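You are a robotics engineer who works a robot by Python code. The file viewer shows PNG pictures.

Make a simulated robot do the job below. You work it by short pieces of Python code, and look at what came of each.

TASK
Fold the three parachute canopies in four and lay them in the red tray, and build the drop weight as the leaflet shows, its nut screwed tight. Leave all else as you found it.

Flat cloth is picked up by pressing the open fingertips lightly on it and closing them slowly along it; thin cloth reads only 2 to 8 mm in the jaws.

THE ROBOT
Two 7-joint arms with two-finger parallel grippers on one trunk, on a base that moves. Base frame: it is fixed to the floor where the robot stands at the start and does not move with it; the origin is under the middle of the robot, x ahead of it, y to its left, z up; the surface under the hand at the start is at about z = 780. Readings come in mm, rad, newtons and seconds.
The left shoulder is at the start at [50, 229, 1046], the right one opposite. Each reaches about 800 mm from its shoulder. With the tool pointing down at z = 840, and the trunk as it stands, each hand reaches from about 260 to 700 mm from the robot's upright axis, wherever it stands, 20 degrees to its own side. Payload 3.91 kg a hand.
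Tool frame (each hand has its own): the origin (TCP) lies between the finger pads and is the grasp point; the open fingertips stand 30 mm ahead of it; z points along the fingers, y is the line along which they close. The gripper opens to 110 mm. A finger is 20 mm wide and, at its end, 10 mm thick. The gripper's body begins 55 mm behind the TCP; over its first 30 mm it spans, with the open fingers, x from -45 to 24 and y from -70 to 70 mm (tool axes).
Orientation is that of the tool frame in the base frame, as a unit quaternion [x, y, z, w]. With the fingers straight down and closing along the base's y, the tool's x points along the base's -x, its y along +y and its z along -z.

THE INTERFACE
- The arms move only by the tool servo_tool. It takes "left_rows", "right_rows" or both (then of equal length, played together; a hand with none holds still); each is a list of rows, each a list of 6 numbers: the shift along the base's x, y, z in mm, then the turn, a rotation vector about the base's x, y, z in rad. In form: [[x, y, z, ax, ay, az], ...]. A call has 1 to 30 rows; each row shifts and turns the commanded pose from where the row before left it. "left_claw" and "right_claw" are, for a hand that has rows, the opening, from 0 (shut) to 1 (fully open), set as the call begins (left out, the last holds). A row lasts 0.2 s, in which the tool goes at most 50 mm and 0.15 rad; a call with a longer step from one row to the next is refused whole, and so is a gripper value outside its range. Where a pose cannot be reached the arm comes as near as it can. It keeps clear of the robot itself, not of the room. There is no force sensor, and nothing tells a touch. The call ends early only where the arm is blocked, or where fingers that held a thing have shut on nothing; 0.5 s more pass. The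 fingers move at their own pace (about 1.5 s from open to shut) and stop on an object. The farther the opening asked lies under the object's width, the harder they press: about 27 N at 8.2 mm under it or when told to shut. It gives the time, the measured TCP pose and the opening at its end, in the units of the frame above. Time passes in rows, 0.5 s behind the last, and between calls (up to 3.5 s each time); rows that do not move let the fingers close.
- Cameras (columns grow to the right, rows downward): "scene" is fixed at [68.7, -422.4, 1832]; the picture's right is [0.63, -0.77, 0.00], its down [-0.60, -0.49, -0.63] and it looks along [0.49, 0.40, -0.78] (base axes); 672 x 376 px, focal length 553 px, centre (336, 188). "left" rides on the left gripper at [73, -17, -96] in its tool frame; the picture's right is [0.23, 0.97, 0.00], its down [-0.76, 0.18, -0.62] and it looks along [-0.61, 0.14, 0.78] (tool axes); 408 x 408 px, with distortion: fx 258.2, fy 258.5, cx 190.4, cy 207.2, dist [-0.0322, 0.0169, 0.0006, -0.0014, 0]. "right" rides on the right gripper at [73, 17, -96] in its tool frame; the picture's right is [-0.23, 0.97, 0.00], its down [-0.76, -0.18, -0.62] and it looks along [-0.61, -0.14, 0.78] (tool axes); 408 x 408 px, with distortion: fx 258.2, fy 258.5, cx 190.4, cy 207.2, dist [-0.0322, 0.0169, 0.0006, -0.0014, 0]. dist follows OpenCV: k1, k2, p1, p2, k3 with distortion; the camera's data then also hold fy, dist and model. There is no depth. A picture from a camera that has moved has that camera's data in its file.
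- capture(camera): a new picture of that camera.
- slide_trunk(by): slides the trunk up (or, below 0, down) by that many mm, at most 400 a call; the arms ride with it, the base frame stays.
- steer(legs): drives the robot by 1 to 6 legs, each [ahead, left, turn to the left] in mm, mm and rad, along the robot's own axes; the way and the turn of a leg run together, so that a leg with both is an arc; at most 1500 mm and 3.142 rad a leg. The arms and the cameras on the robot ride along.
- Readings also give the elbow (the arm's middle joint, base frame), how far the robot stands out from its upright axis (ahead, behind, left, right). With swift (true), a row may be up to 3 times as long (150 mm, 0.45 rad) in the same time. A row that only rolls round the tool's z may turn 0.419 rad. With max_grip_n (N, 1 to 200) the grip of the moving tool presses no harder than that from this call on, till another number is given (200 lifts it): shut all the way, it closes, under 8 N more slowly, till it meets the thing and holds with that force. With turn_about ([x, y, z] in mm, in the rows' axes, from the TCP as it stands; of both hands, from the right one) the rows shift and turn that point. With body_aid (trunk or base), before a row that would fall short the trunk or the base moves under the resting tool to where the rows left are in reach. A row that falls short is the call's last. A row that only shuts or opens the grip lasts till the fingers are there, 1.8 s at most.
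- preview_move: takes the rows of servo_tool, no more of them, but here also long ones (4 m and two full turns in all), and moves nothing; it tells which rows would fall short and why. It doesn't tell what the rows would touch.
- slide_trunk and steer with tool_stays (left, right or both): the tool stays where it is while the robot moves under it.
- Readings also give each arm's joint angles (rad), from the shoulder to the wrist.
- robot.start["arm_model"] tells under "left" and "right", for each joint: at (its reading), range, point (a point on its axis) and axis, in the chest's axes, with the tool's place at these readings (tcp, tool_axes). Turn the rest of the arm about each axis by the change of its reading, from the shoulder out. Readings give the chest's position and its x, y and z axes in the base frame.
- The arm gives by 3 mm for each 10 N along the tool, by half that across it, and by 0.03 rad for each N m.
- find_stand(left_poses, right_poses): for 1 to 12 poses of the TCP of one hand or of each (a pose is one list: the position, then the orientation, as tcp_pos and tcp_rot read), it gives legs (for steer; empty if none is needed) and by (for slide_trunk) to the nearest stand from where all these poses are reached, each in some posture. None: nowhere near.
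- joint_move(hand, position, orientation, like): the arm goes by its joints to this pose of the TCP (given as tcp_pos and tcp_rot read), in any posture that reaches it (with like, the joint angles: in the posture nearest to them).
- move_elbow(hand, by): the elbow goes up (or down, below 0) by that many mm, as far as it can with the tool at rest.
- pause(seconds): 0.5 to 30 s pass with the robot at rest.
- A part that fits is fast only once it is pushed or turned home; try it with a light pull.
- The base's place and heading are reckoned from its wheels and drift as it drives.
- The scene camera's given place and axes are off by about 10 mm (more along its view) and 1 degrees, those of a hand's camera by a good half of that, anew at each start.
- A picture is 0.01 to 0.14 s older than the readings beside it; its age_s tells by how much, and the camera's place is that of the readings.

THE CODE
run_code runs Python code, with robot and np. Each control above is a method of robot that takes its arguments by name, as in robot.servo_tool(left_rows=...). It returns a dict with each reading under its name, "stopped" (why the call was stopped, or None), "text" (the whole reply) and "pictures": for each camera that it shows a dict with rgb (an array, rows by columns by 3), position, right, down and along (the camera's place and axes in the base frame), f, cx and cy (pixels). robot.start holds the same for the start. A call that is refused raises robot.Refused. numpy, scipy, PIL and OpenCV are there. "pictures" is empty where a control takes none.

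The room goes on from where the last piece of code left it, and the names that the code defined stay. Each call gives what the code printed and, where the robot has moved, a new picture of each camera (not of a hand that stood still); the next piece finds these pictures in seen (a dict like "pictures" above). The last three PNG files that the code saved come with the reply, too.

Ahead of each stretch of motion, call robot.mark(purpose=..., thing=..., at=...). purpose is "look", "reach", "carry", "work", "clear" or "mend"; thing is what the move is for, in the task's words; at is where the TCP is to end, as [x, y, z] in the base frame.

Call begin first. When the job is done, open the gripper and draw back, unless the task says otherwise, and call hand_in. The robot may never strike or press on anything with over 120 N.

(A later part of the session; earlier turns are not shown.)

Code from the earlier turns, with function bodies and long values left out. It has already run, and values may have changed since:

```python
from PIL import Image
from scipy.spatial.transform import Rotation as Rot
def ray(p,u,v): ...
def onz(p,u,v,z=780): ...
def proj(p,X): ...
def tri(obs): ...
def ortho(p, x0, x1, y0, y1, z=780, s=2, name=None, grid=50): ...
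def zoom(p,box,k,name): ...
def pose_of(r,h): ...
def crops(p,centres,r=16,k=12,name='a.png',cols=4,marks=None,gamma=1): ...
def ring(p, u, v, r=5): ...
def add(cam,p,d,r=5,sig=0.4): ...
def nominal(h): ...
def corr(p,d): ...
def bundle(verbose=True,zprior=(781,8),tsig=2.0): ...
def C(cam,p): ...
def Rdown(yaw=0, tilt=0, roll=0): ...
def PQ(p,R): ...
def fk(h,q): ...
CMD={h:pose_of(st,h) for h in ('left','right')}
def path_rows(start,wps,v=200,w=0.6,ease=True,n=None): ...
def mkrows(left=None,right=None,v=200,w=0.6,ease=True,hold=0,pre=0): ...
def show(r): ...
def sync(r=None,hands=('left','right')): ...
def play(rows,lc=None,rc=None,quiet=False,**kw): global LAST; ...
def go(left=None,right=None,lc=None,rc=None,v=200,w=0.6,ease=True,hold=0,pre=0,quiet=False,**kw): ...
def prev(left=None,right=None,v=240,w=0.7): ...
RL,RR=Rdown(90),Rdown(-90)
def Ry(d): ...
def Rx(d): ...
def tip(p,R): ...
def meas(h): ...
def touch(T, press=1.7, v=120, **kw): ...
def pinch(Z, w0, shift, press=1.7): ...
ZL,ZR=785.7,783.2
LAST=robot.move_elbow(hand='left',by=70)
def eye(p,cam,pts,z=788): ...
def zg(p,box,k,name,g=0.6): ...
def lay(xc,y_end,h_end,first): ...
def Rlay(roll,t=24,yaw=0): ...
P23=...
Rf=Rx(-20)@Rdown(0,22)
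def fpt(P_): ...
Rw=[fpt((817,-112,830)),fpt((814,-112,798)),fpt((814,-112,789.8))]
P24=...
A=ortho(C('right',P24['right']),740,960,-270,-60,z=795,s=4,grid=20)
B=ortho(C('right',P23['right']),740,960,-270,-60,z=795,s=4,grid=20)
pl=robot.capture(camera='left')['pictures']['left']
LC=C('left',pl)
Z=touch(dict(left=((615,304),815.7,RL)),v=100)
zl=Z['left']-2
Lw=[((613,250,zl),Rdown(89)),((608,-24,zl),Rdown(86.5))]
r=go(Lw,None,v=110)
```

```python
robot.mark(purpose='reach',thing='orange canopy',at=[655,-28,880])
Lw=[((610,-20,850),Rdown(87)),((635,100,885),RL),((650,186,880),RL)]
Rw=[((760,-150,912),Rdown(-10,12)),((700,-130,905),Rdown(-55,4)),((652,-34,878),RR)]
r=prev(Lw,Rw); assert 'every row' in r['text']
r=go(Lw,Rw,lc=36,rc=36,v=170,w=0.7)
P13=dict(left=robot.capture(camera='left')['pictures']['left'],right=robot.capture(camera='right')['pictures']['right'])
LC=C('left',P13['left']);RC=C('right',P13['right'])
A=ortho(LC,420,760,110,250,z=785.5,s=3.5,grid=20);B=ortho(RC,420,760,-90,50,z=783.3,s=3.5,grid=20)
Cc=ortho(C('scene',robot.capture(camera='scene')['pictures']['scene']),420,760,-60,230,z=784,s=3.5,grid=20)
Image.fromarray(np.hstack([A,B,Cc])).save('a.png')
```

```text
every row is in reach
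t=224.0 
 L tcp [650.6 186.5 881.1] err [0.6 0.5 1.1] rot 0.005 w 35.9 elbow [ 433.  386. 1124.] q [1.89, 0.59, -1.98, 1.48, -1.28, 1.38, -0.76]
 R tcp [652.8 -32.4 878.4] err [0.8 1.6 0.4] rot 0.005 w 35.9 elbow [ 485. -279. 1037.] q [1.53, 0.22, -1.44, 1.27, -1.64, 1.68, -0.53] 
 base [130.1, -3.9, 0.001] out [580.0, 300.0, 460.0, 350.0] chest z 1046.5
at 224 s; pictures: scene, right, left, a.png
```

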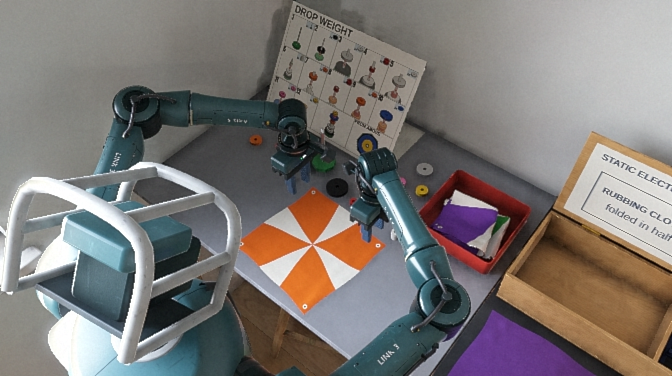

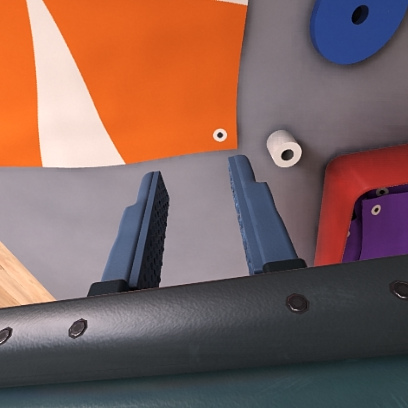

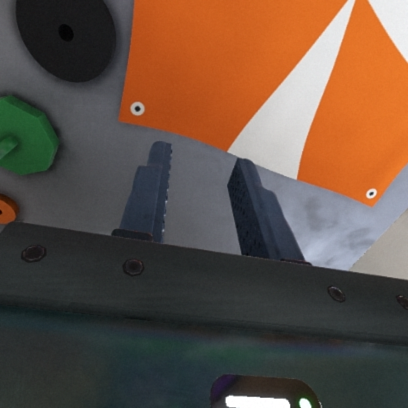

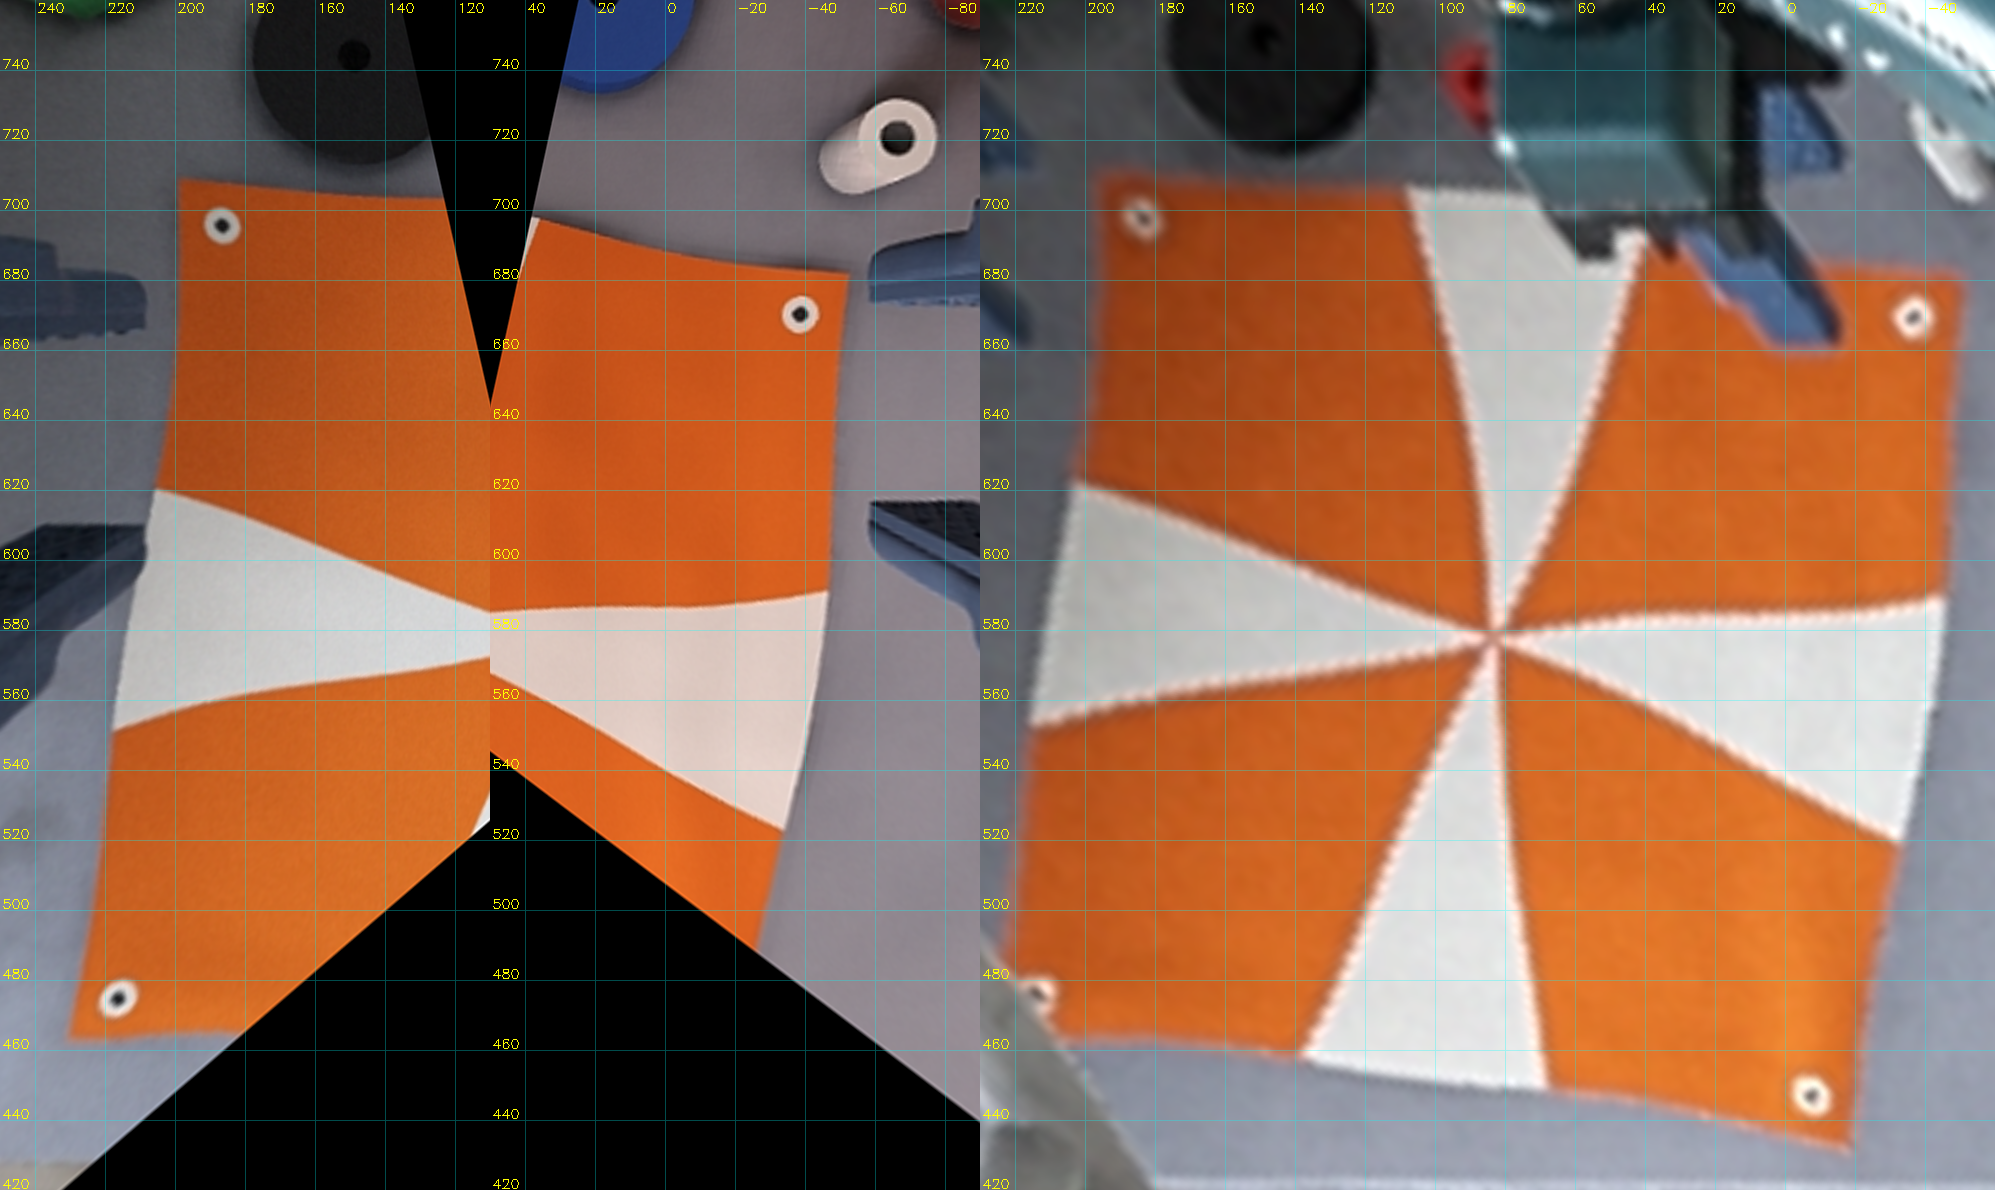

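```python
u=np.array([0.992,-0.124]);v_=np.array([0.124,0.992])
RLo,RRo=Rdown(83),Rdown(-97)
robot.mark(purpose='reach',thing='orange canopy',at=[660,-33,812])
Z=touch(dict(left=((683.5,185.5),815.5,RLo),right=((660,-34.3),813.3,RRo)))
r=pinch(Z,36,dict(left=-u,right=-u))
assert min(r['left_gripper_width'],r['right_gripper_width'])>1
L0,R0_=CMD['left'][0][:2].copy(),CMD['right'][0][:2].copy()
arc=[(7,22),(25,48),(52,67),(85,74),(111,68)]
Lw=[tip((*(L0-d*u),ZL+h),RLo) for d,h in arc]; Rw=[tip((*(R0_-d*u),ZR+h),RRo) for d,h in arc]
robot.mark(purpose='work',thing='orange canopy',at=[473,-8,826])
r=go(Lw,Rw,v=100)
P14=dict(left=robot.capture(camera='left')['pictures']['left'],right=robot.capture(camera='right')['pictures']['right'])
LC=C('left',P14['left']);RC=C('right',P14['right'])
A=ortho(LC,410,620,120,260,z=ZL,s=4,grid=20);B=ortho(RC,410,620,-70,70,z=ZR,s=4,grid=20)
Image.fromarray(np.hstack([A,B])).save('a.png')
```

```text
touch {'left': (813.5, np.float64(2.1)), 'right': (811.3, np.float64(1.8))}
t=228.6 
 L tcp [668.1 187.9 816. ] err [0.5 0.4 1.2] rot 0.007 w 2.7 elbow [ 448.  373. 1092.] q [1.77, 0.54, -2.02, 1.39, -1.33, 1.27, -0.92]
 R tcp [644.5 -30.8 813.2] err [0.4 1.5 0.9] rot 0.004 w 2.4 elbow [ 481. -283. 1004.] q [1.43, 0.24, -1.49, 1.3, -1.71, 1.58, -0.39] 
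 base [130.1, -3.8, 0.003] out [600.0, 300.0, 450.0, 350.0] chest z 1046.6
t=230.9 
 L tcp [557.7 202.  884.6] err [0.2 0.8 0.9] rot 0.009 w 2.7 elbow [ 386.  441. 1133.] q [2.0, 0.81, -2.02, 1.92, -1.34, 1.36, -0.67]
 R tcp [534.5 -17.5 881.9] err [0.5 1.1 0.7] rot 0.005 w 2.4 elbow [ 478. -310. 1026.] q [1.49, 0.33, -1.4, 1.78, -1.61, 1.72, -0.0] 
 base [130.1, -3.8, 0.003] out [490.0, 300.0, 510.0, 370.0] chest z 1046.5
at 231 s; pictures: scene, right, left, a.png
```

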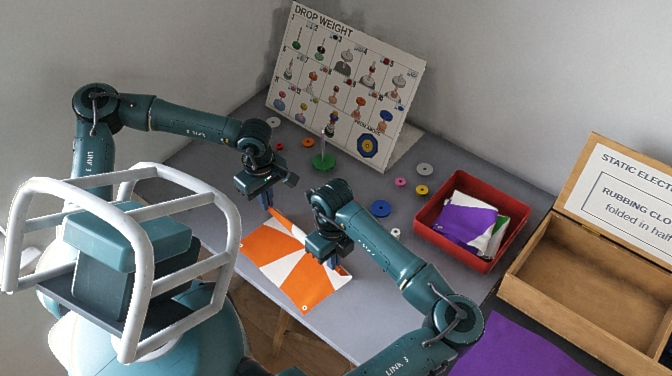

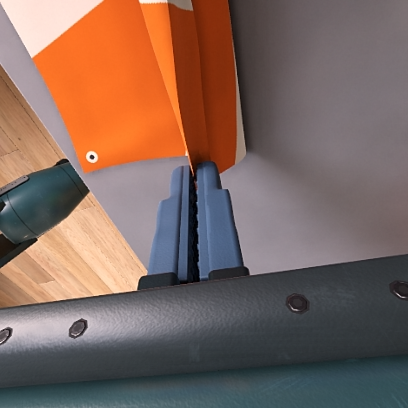

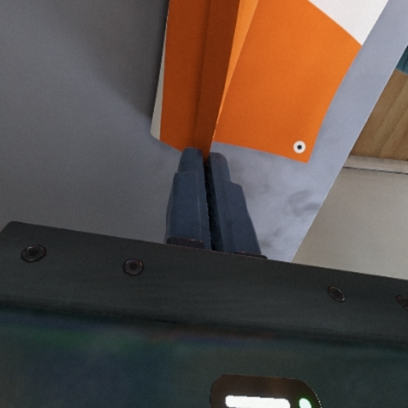

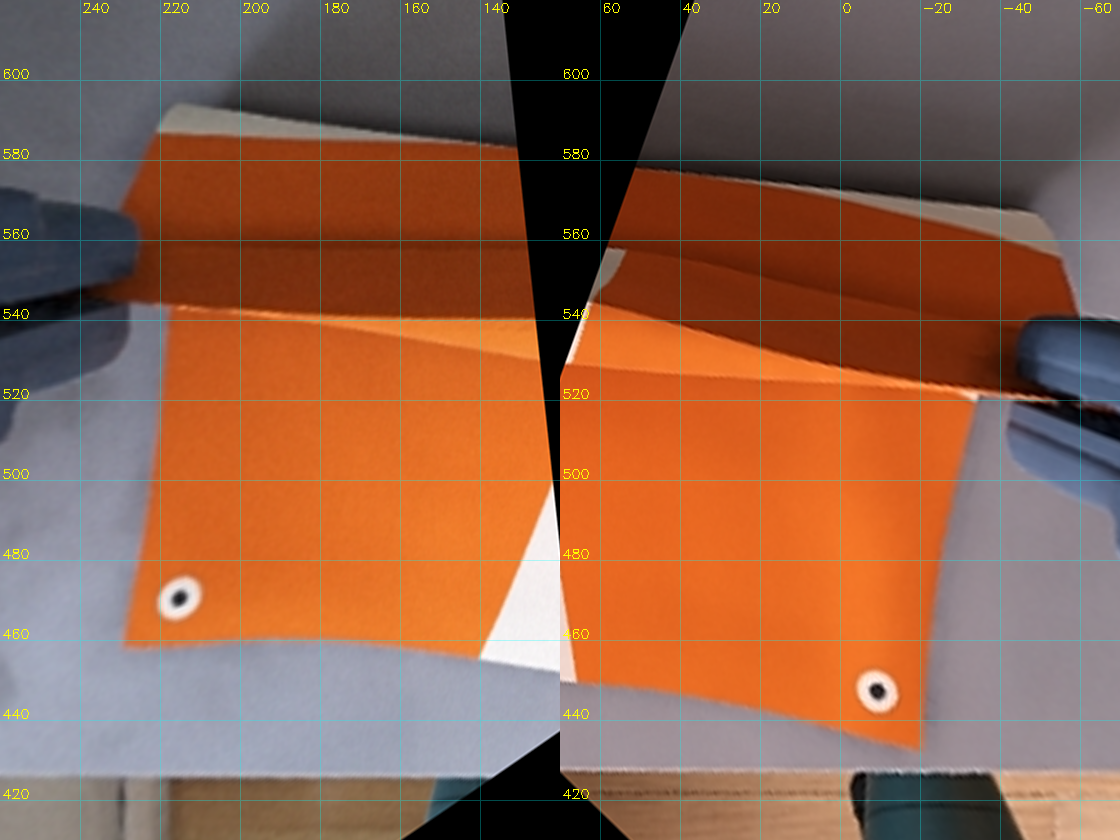

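```python
Le,Re_=np.array([498.5,207]),np.array([476.5,-10.7])
fin=[(30,50),(9,26),(0,12)]
Lw=[tip((*(Le+d*u),ZL+h),RLo) for d,h in fin]; Rw=[tip((*(Re_+d*u),ZR+h),RRo) for d,h in fin]
r=go(Lw,Rw,v=80)
Rt_=Rot.from_rotvec(np.r_[v_,0]*np.radians(10)).as_matrix()
r=go([tip((*(Le-2*u),ZL+22),Rt_@RLo)],[tip((*(Re_-2*u),ZR+22),Rt_@RRo)],lc=76,rc=76,v=30,w=0.25,hold=1)
```

```text
t=232.9 
 L tcp [498.4 207.  829.1] err [-0.1  0.   1.4] rot 0.009 w 2.7 elbow [ 371.  461. 1112.] q [1.95, 0.9, -2.11, 2.16, -1.51, 1.26, -0.51]
 R tcp [477.1  -9.4 825.9] err [0.6 1.3 0.7] rot 0.003 w 2.4 elbow [ 474. -310.  994.] q [1.39, 0.33, -1.49, 1.96, -1.72, 1.65, 0.18] 
 base [130.1, -3.8, 0.003] out [430.0, 300.0, 530.0, 360.0] chest z 1045.7
t=234.4 
 L tcp [502.3 206.7 838.6] err [0.6 0.1 1.4] rot 0.007 w 75.7 elbow [ 386.  447. 1114.] q [1.93, 0.84, -2.08, 2.01, -1.3, 1.37, -0.63]
 R tcp [480.   -9.5 835.3] err [0.3 1.6 0.6] rot 0.001 w 76.0 elbow [ 473. -310.  990.] q [1.38, 0.33, -1.44, 1.85, -1.56, 1.68, 0.08] 
 base [130.1, -3.8, 0.001] out [460.0, 300.0, 520.0, 370.0] chest z 1045.7
at 234 s; pictures: scene, right, left
```

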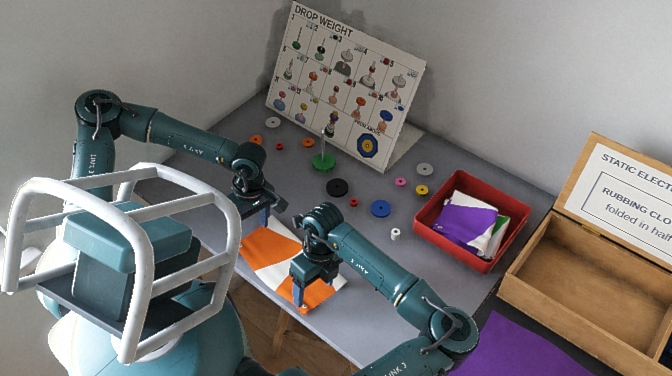

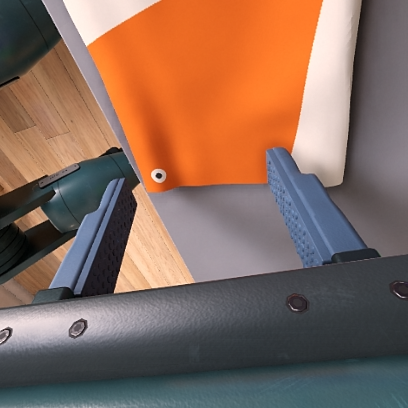

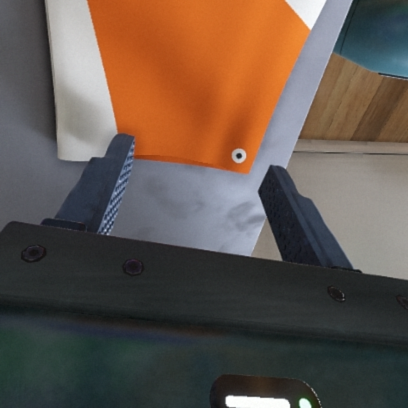

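```python
LC=C('left',seen['left']);RC=C('right',seen['right'])
A=ortho(LC,410,620,120,260,z=ZL+5,s=4,grid=20);B=ortho(RC,410,620,-70,70,z=ZR+5,s=4,grid=20)
Image.fromarray(np.hstack([A,B])).save('a.png')
```

```text
at 234 s; pictures: a.png
```

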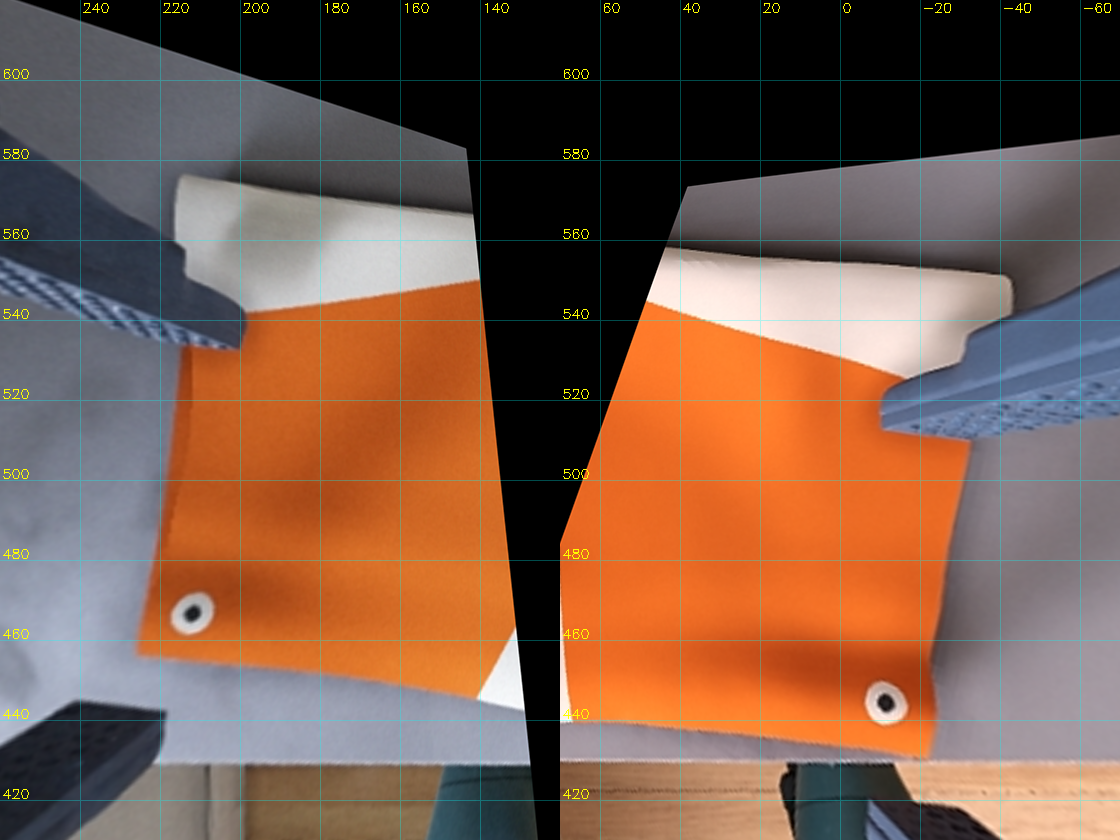

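```python
RLc,RRc=CMD['left'][1],CMD['right'][1]
def fl(P_): return (np.array(P_,float)-RLc@np.array([0,-43,30]),RLc)
def fr(P_): return (np.array(P_,float)-RRc@np.array([0,43,30]),RRc)
robot.mark(purpose='work',thing='orange canopy',at=fr((553,-29,ZR))[0].tolist())
r=go([fl((570,201,ZL+22)),fl((574,201,ZL+8))],[fr((548,-29,ZR+22)),fr((552,-29,ZR+8))],v=70,quiet=True)
r=go([fl((574,201,ZL-2))],[fr((552,-29,ZR-1.5))],v=25,hold=1)
robot.mark(purpose='reach',thing='orange canopy',at=[490,95,872])
Rg=Rdown(-7,21)
Lw=[((545,208,865),RL),((610,250,900),Rdown(55)),((640,285,905),Rdown(15))]
Rw=[((522,-22,865),RRo),((510,30,882),Rdown(-50,10)),tip((500,95,ZR+62),Rg)]
r=prev(Lw,Rw); assert 'every row' in r['text']
r=go(Lw,Rw,lc=85,rc=52,v=200,w=0.7)
p=robot.capture(camera='right')['pictures']['right'];Sx=robot.capture(camera='scene')['pictures']['scene']
A=ortho(C('right',p),410,620,-50,240,z=ZR+3,s=3,grid=20);B=ortho(C('scene',Sx),410,620,-50,240,z=786,s=3,grid=20)
Image.fromarray(np.hstack([A,B])).save('a.png')
```

```text
t=236.7 
 L tcp [537.5 206.1 822.1] err [0.4 0.6 1.4] rot 0.008 w 75.7 elbow [ 404.  431. 1108.] q [1.87, 0.77, -2.08, 1.86, -1.31, 1.34, -0.71]
 R tcp [515.8 -22.4 820. ] err [0.7 2.1 1.3] rot 0.002 w 75.8 elbow [ 470. -316.  987.] q [1.36, 0.35, -1.45, 1.74, -1.59, 1.66, -0.06] 
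 base [130.1, -3.9, 0.001] out [490.0, 300.0, 500.0, 370.0] chest z 1047.2
every row is in reach
t=239.9 
 L tcp [640.1 285.6 906.3] err [0.1 0.6 1.3] rot 0.004 w 84.7 elbow [ 387.  447. 1115.] q [1.92, 0.84, -1.92, 1.52, -1.34, 1.49, -2.25]
 R tcp [489.7  98.8 873.1] err [ 0.4  2.5 -0.1] rot 0.005 w 51.9 elbow [ 484. -186. 1076.] q [1.67, -0.08, -1.64, 1.78, -1.83, 1.63, -1.17] 
 base [130.1, -3.9, 0.001] out [560.0, 300.0, 520.0, 300.0] chest z 1046.3
at 240 s; pictures: scene, right, left, a.png
```

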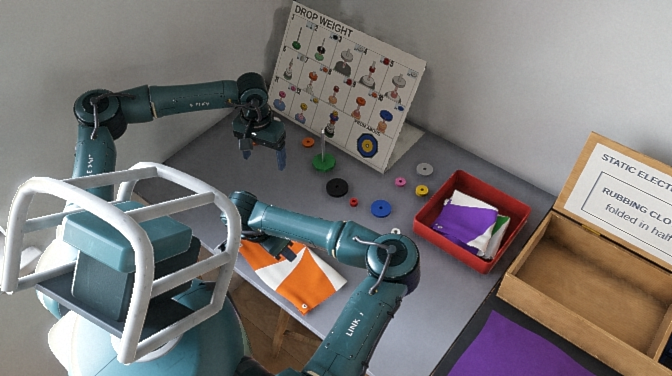

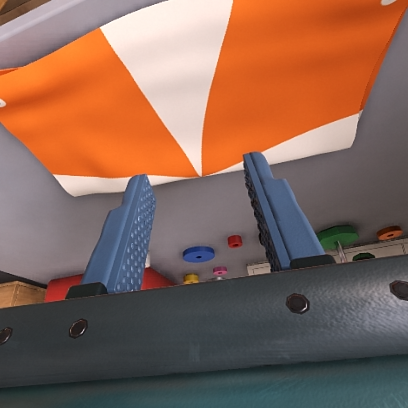

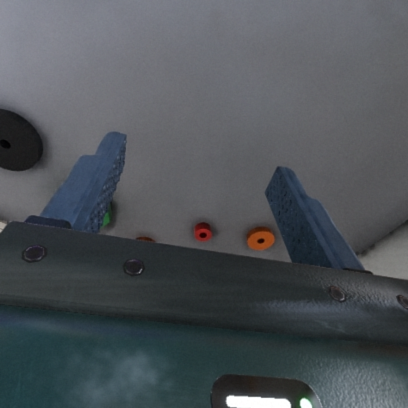

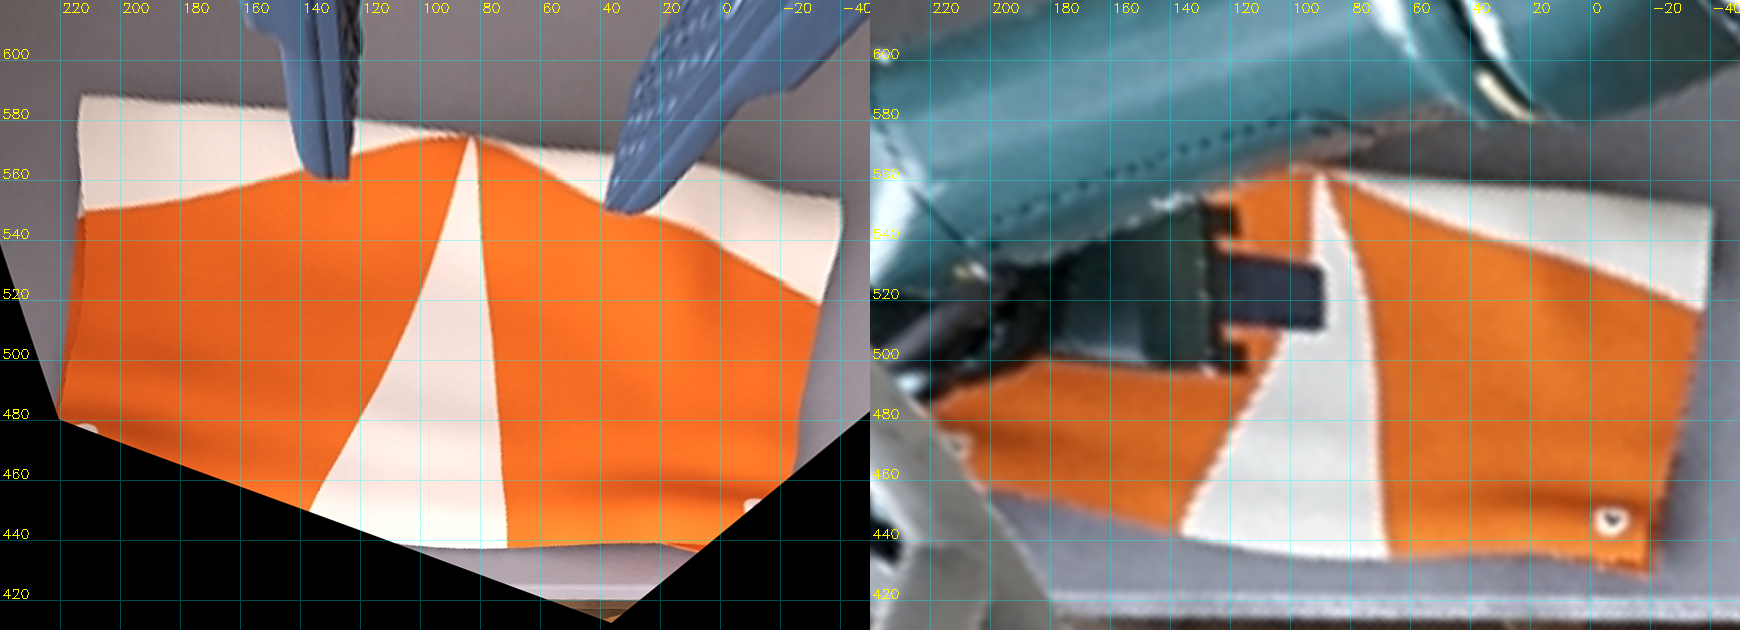

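```python
robot.mark(purpose='reach',thing='orange canopy',at=[489,98,814])
Z=touch(dict(right=((488.5,97),815.3,Rg)),v=100,rc=60)
r=pinch(Z,60,dict(right=(0,0)))
zoom(robot.capture(camera='right')['pictures']['right'],(0,0,408,280),3,'a.png')
```

```text
touch {'right': (813.3, np.float64(2.3))}
t=250.9 
 L tcp [640.  285.4 906.5] err [0.  0.4 1.5] rot 0.008 w 84.7 elbow [ 387.  447. 1115.] q [1.92, 0.84, -1.92, 1.52, -1.34, 1.49, -2.24]
 R tcp [488.6  98.5 815.9] err [0.1 1.5 1.1] rot 0.003 w 3.7 elbow [ 485. -182. 1047.] q [1.58, -0.09, -1.75, 1.77, -1.93, 1.54, -1.13] 
 base [130.1, -3.9, 0.003] out [560.0, 300.0, 520.0, 300.0] chest z 1046.4
at 251 s; pictures: scene, right, a.png
```

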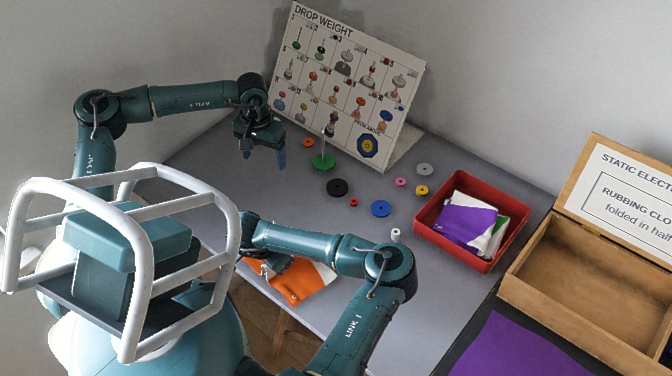

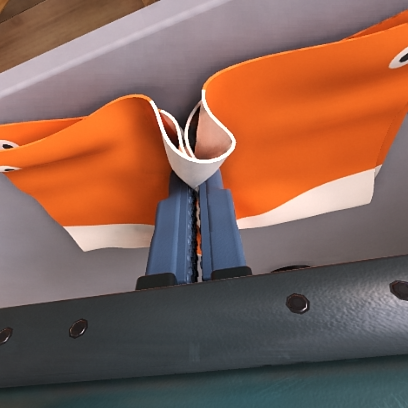

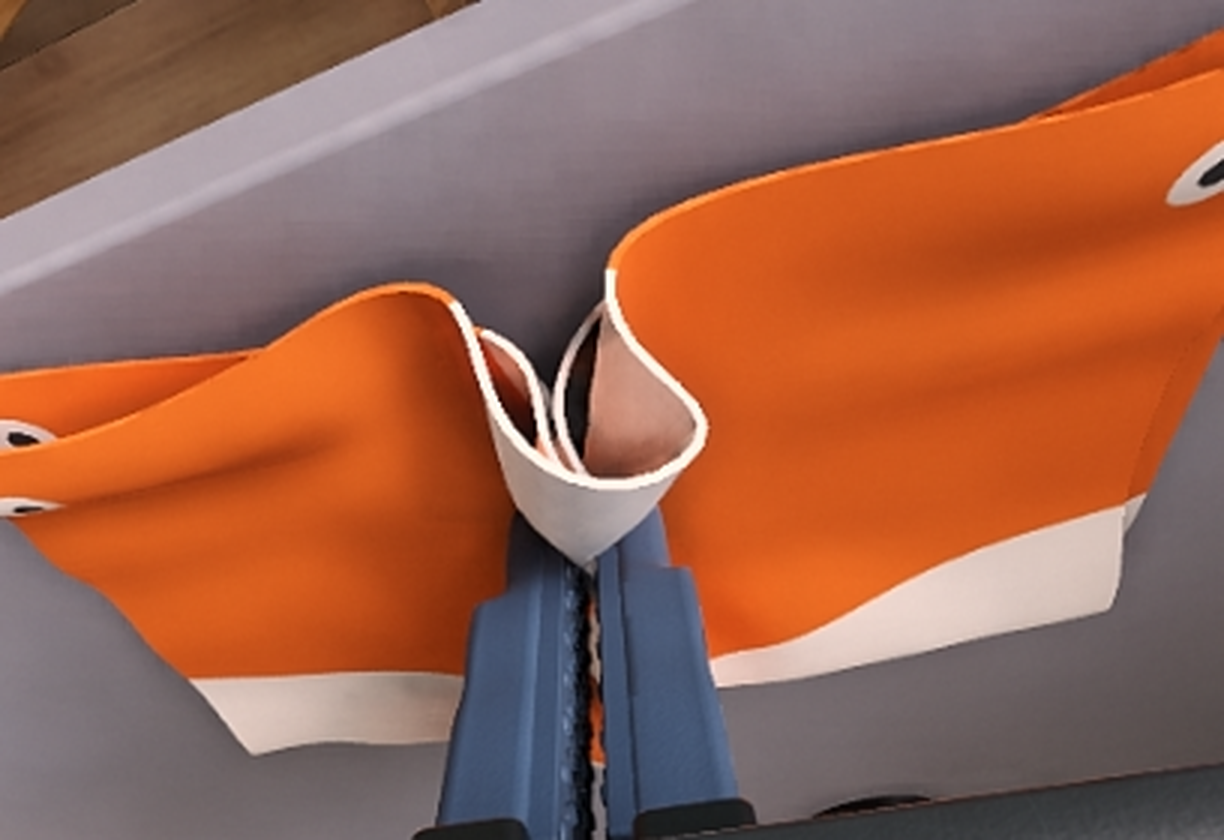

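```python
robot.mark(purpose='work',thing='orange canopy',at=[590,10,990])
r=go(None,[tip((501,97,ZR+50),Rg),tip((515,92,ZR+115),Rg),tip((545,65,ZR+165),Rdown(-4,21)),tip((600,10,ZR+178),Rdown(0,21))],v=120,hold=1)
zoom(robot.capture(camera='right')['pictures']['right'],(60,0,330,260),4,'a.png');zoom(robot.capture(camera='scene')['pictures']['scene'],(290,200,400,310),9,'b.png')
```

```text
t=253.9 
 L tcp [640.1 285.6 906.4] err [0.1 0.6 1.4] rot 0.007 w 84.7 elbow [ 387.  447. 1115.] q [1.92, 0.84, -1.92, 1.52, -1.34, 1.49, -2.24]
 R tcp [589.6  11.8 989.8] err [0.4 1.8 0.6] rot 0.007 w 3.7 elbow [ 475. -281. 1122.] q [1.82, 0.23, -1.46, 1.68, -1.68, 1.66, -1.7] 
 base [130.1, -3.8, 0.003] out [560.0, 300.0, 520.0, 340.0] chest z 1046.3
at 254 s; pictures: scene, right, a.png, b.png
```

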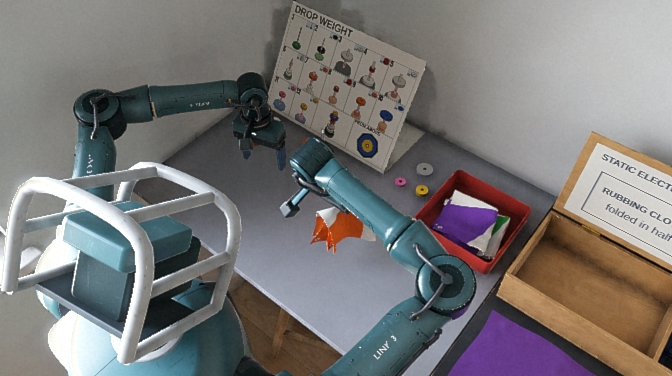

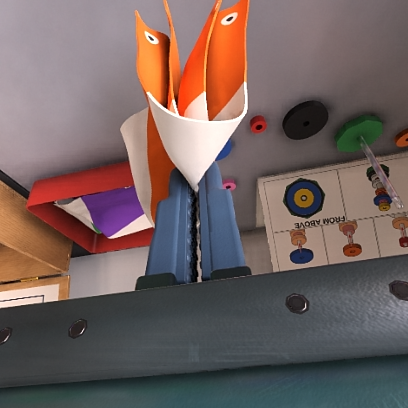

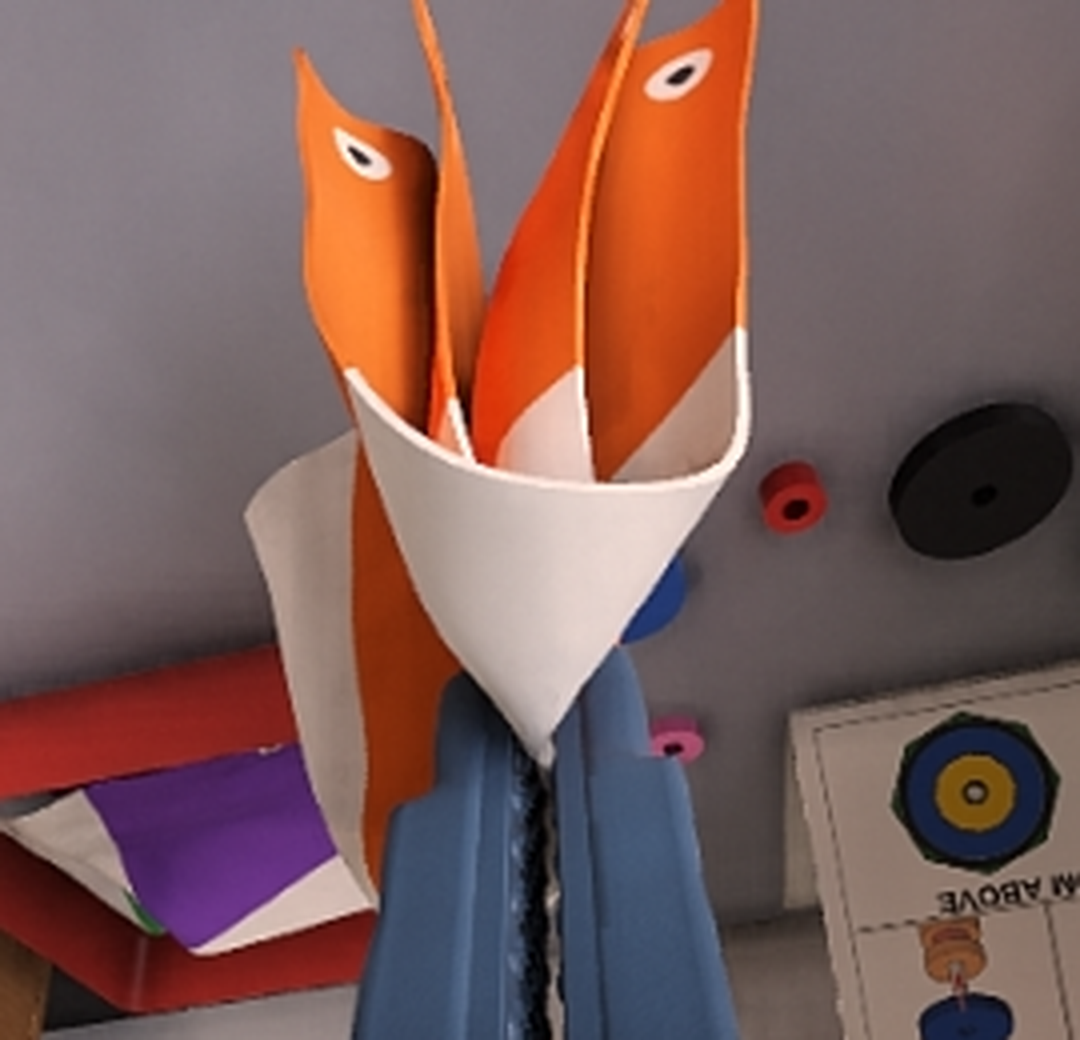

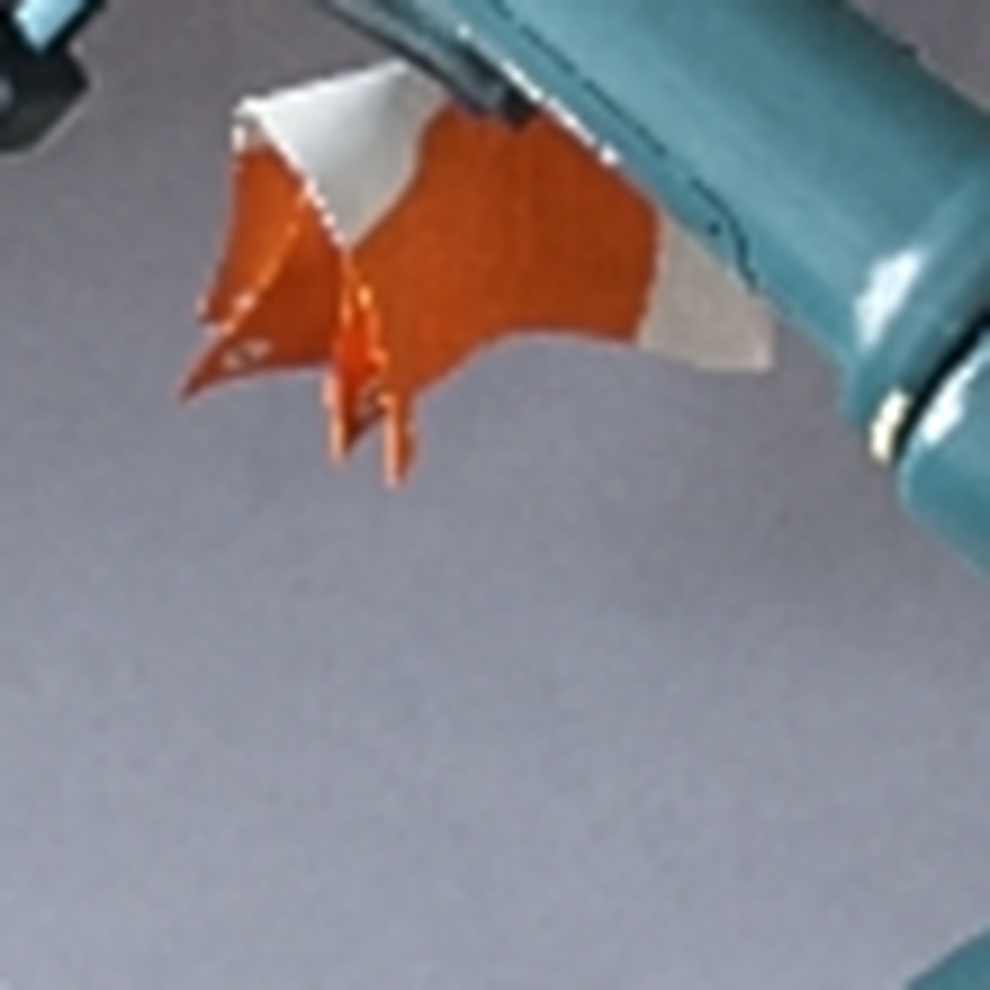

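```python
xc=840
Rw=[tip((700,-10,ZR+172),Rdown(0,23)),tip((xc-30,-25,ZR+150),Rdown(0,25)),tip((xc,-36,ZR+128),Rdown(0,28)),tip((xc,-90,ZR+105),Rlay(8,25)),tip((xc,-135,ZR+86),Rlay(16,23)),tip((xc,-175,ZR+70),Rlay(22,22)),tip((xc,-196,ZR+54),Rlay(22,22))]
r=prev(None,Rw); assert 'every row' in r['text']
robot.mark(purpose='carry',thing='orange canopy',at=Rw[-1][0].tolist())
go(None,Rw[:3],v=160,quiet=True); r=go(None,Rw[3:],v=80)
P22=dict(scene=robot.capture(camera='scene')['pictures']['scene'],right=robot.capture(camera='right')['pictures']['right'])
zg(P22['scene'],(400,150,550,290),7,'a.png',0.8)
zg(P22['right'],(70,0,408,280),3,'b.png',0.8)
```

```text
every row is in reach
t=259.4 
 L tcp [640.1 285.5 906.4] err [0.1 0.5 1.4] rot 0.007 w 84.7 elbow [ 387.  447. 1115.] q [1.92, 0.84, -1.92, 1.52, -1.34, 1.49, -2.24]
 R tcp [ 829.5 -205.3  863.8] err [0.7 1.1 0.8] rot 0.007 w 3.7 elbow [ 466. -342. 1016.] q [1.45, 0.44, -1.33, 0.76, -1.55, 1.14, -2.8] 
 base [130.1, -3.9, 0.003] out [720.0, 300.0, 520.0, 410.0] chest z 1046.4
at 259 s; pictures: scene, right, a.png, b.png
```

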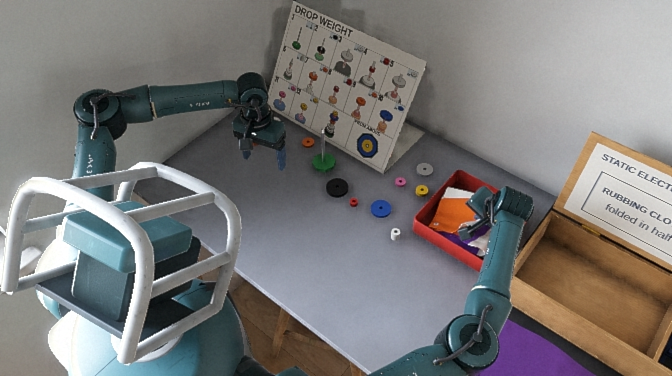

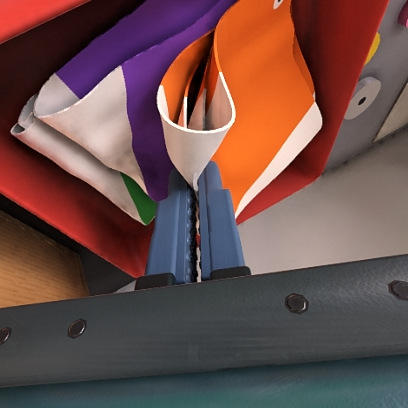

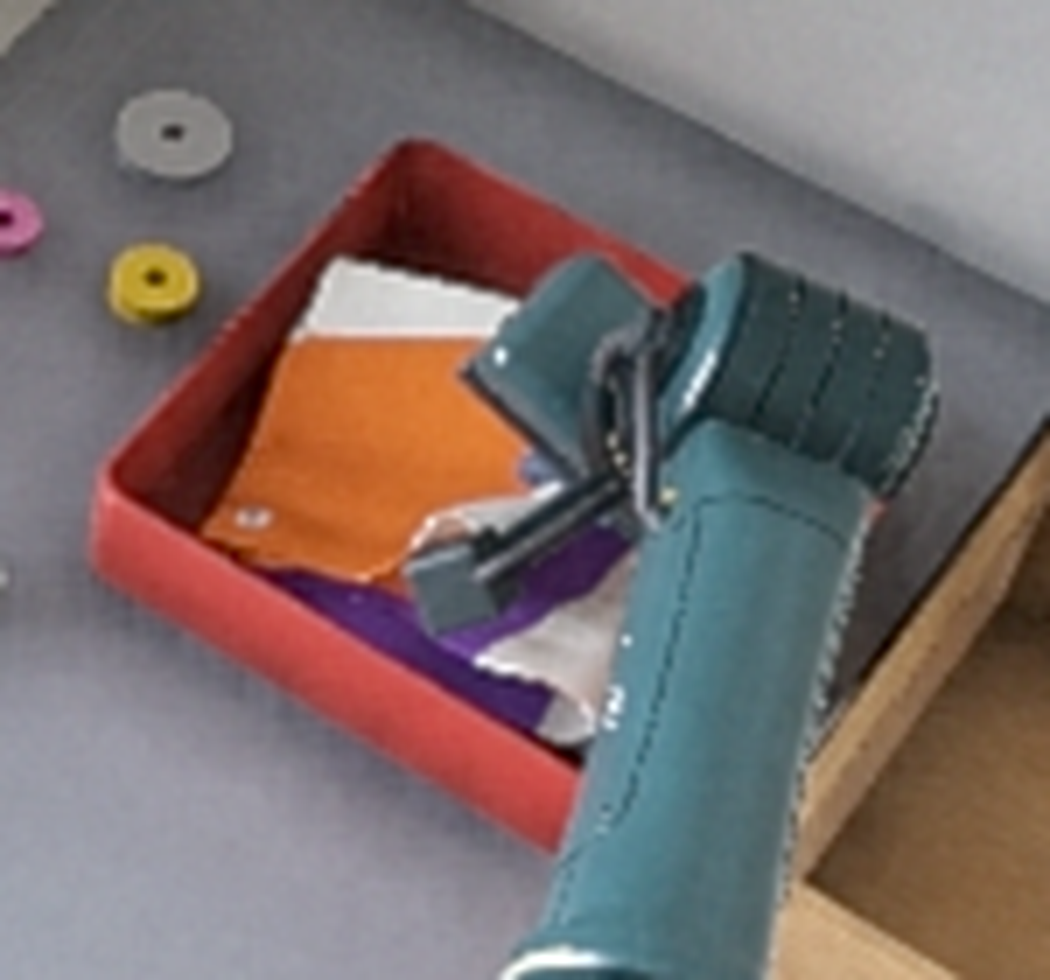

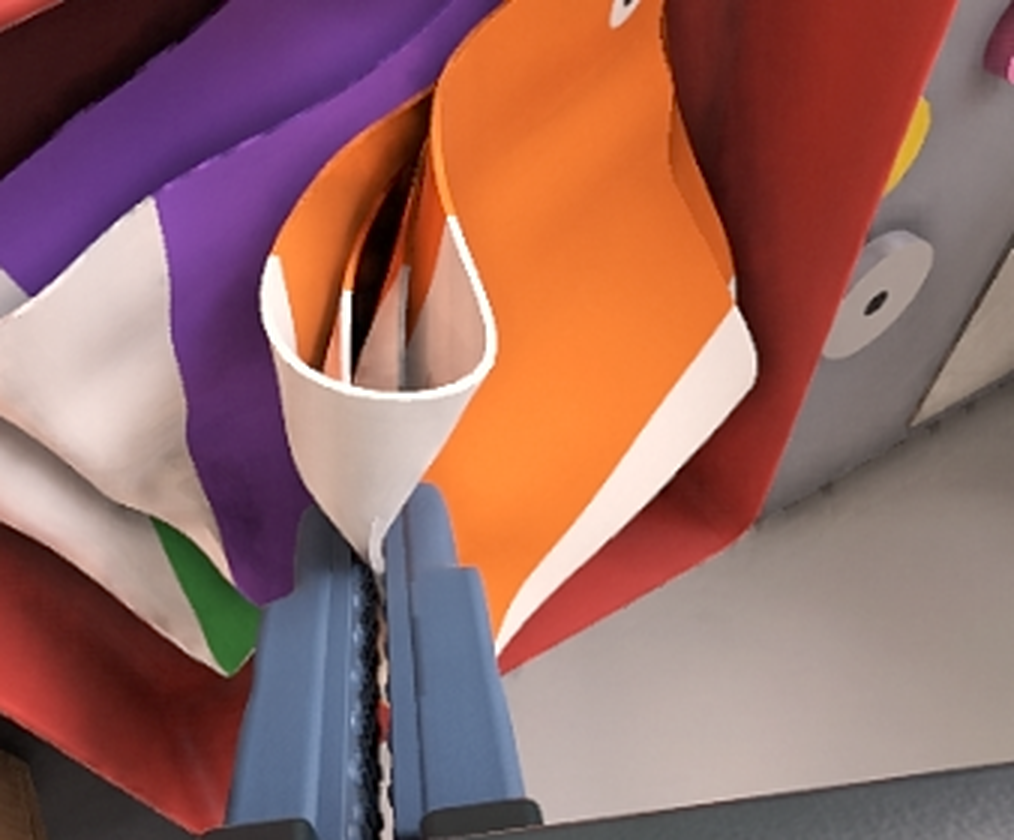

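```python
r=go(None,[tip((xc,-204,ZR+39),Rlay(22,22))],v=50,quiet=True)
robot.mark(purpose='clear',thing='orange canopy',at=[800,-165,905])
p0,R_=CMD['right']
r=go(None,[(p0+[0,0,4],R_)],rc=36,v=30,hold=1,quiet=True)
r=go(None,[(p0+[-12,-12,38],R_),tip((805,-172,ZR+105),Rdown(0,17))],v=120,quiet=True)
P25=dict(scene=robot.capture(camera='scene')['pictures']['scene'],right=robot.capture(camera='right')['pictures']['right'])
A=ortho(C('right',P25['right']),740,960,-270,-60,z=805,s=4,grid=20,name='a.png')
zg(P25['right'],(0,0,340,230),4,'b.png',0.8)
```

```text
at 263 s; pictures: scene, right, a.png, b.png
```

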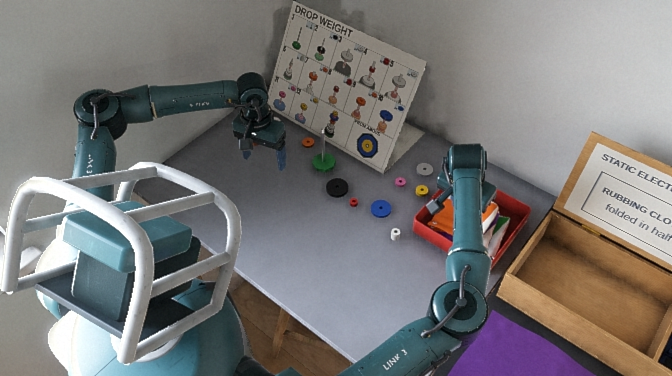

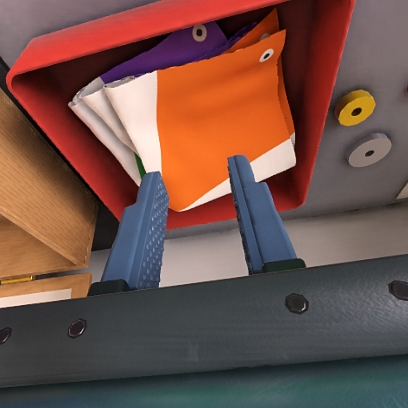

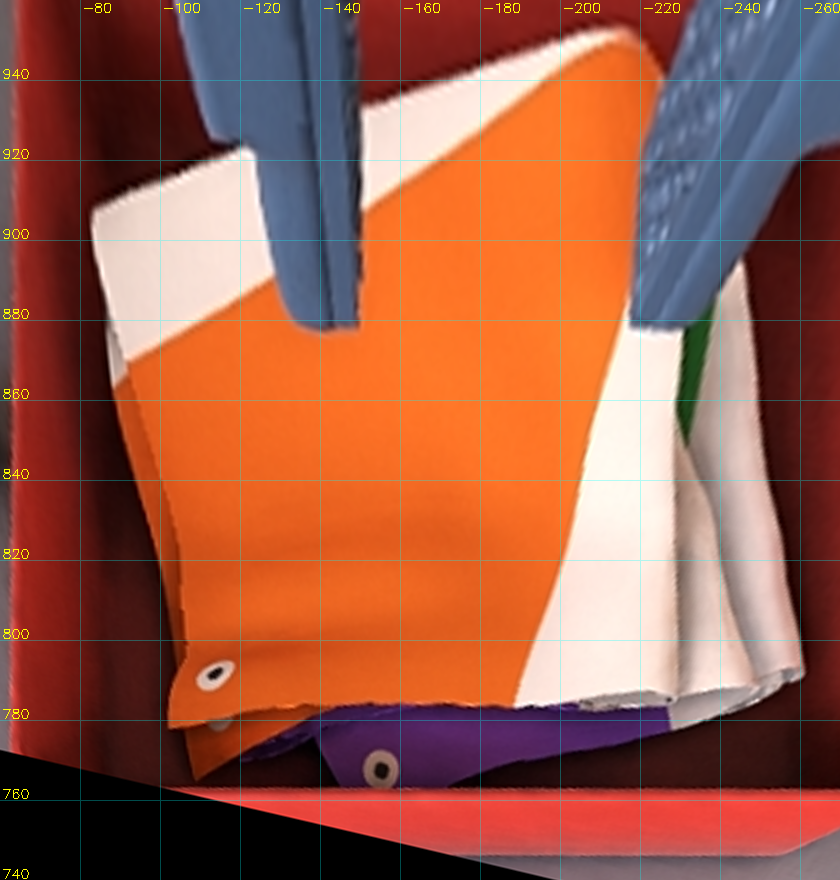

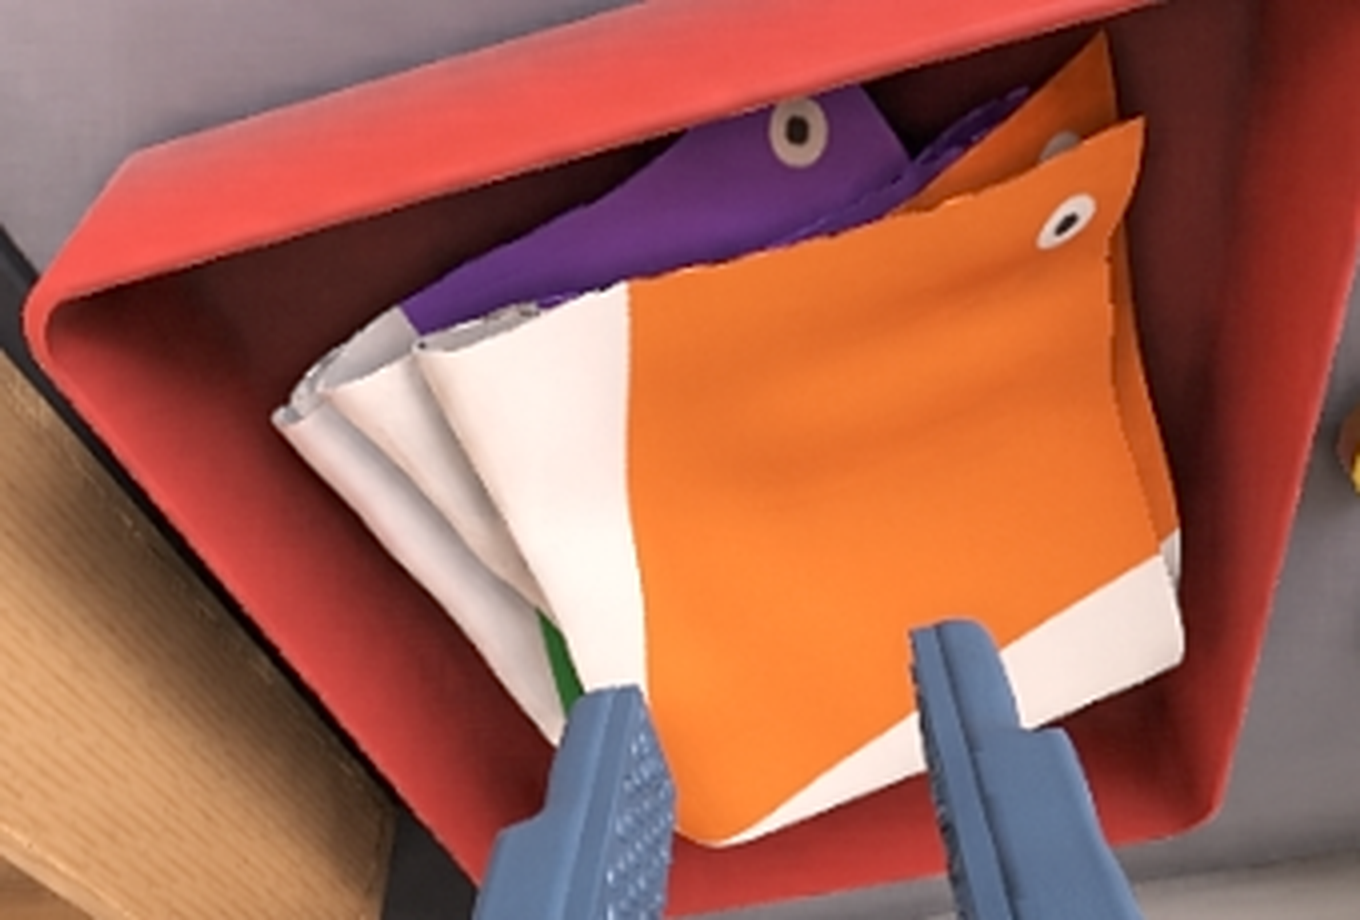

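```python
import inspect
ps=robot.capture(camera='scene')['pictures']['scene']
pl=robot.capture(camera='left')['pictures']['left']
pr=robot.capture(camera='right')['pictures']['right']
from PIL import Image
Image.fromarray(ps['rgb']).resize((1344,752),Image.LANCZOS).save('s.png')
Image.fromarray(pl['rgb']).resize((1020,1020),Image.LANCZOS).save('l.png')
Image.fromarray(pr['rgb']).resize((1020,1020),Image.LANCZOS).save('r.png')
```

```text
at 263 s; pictures: s.png, l.png, r.png
```

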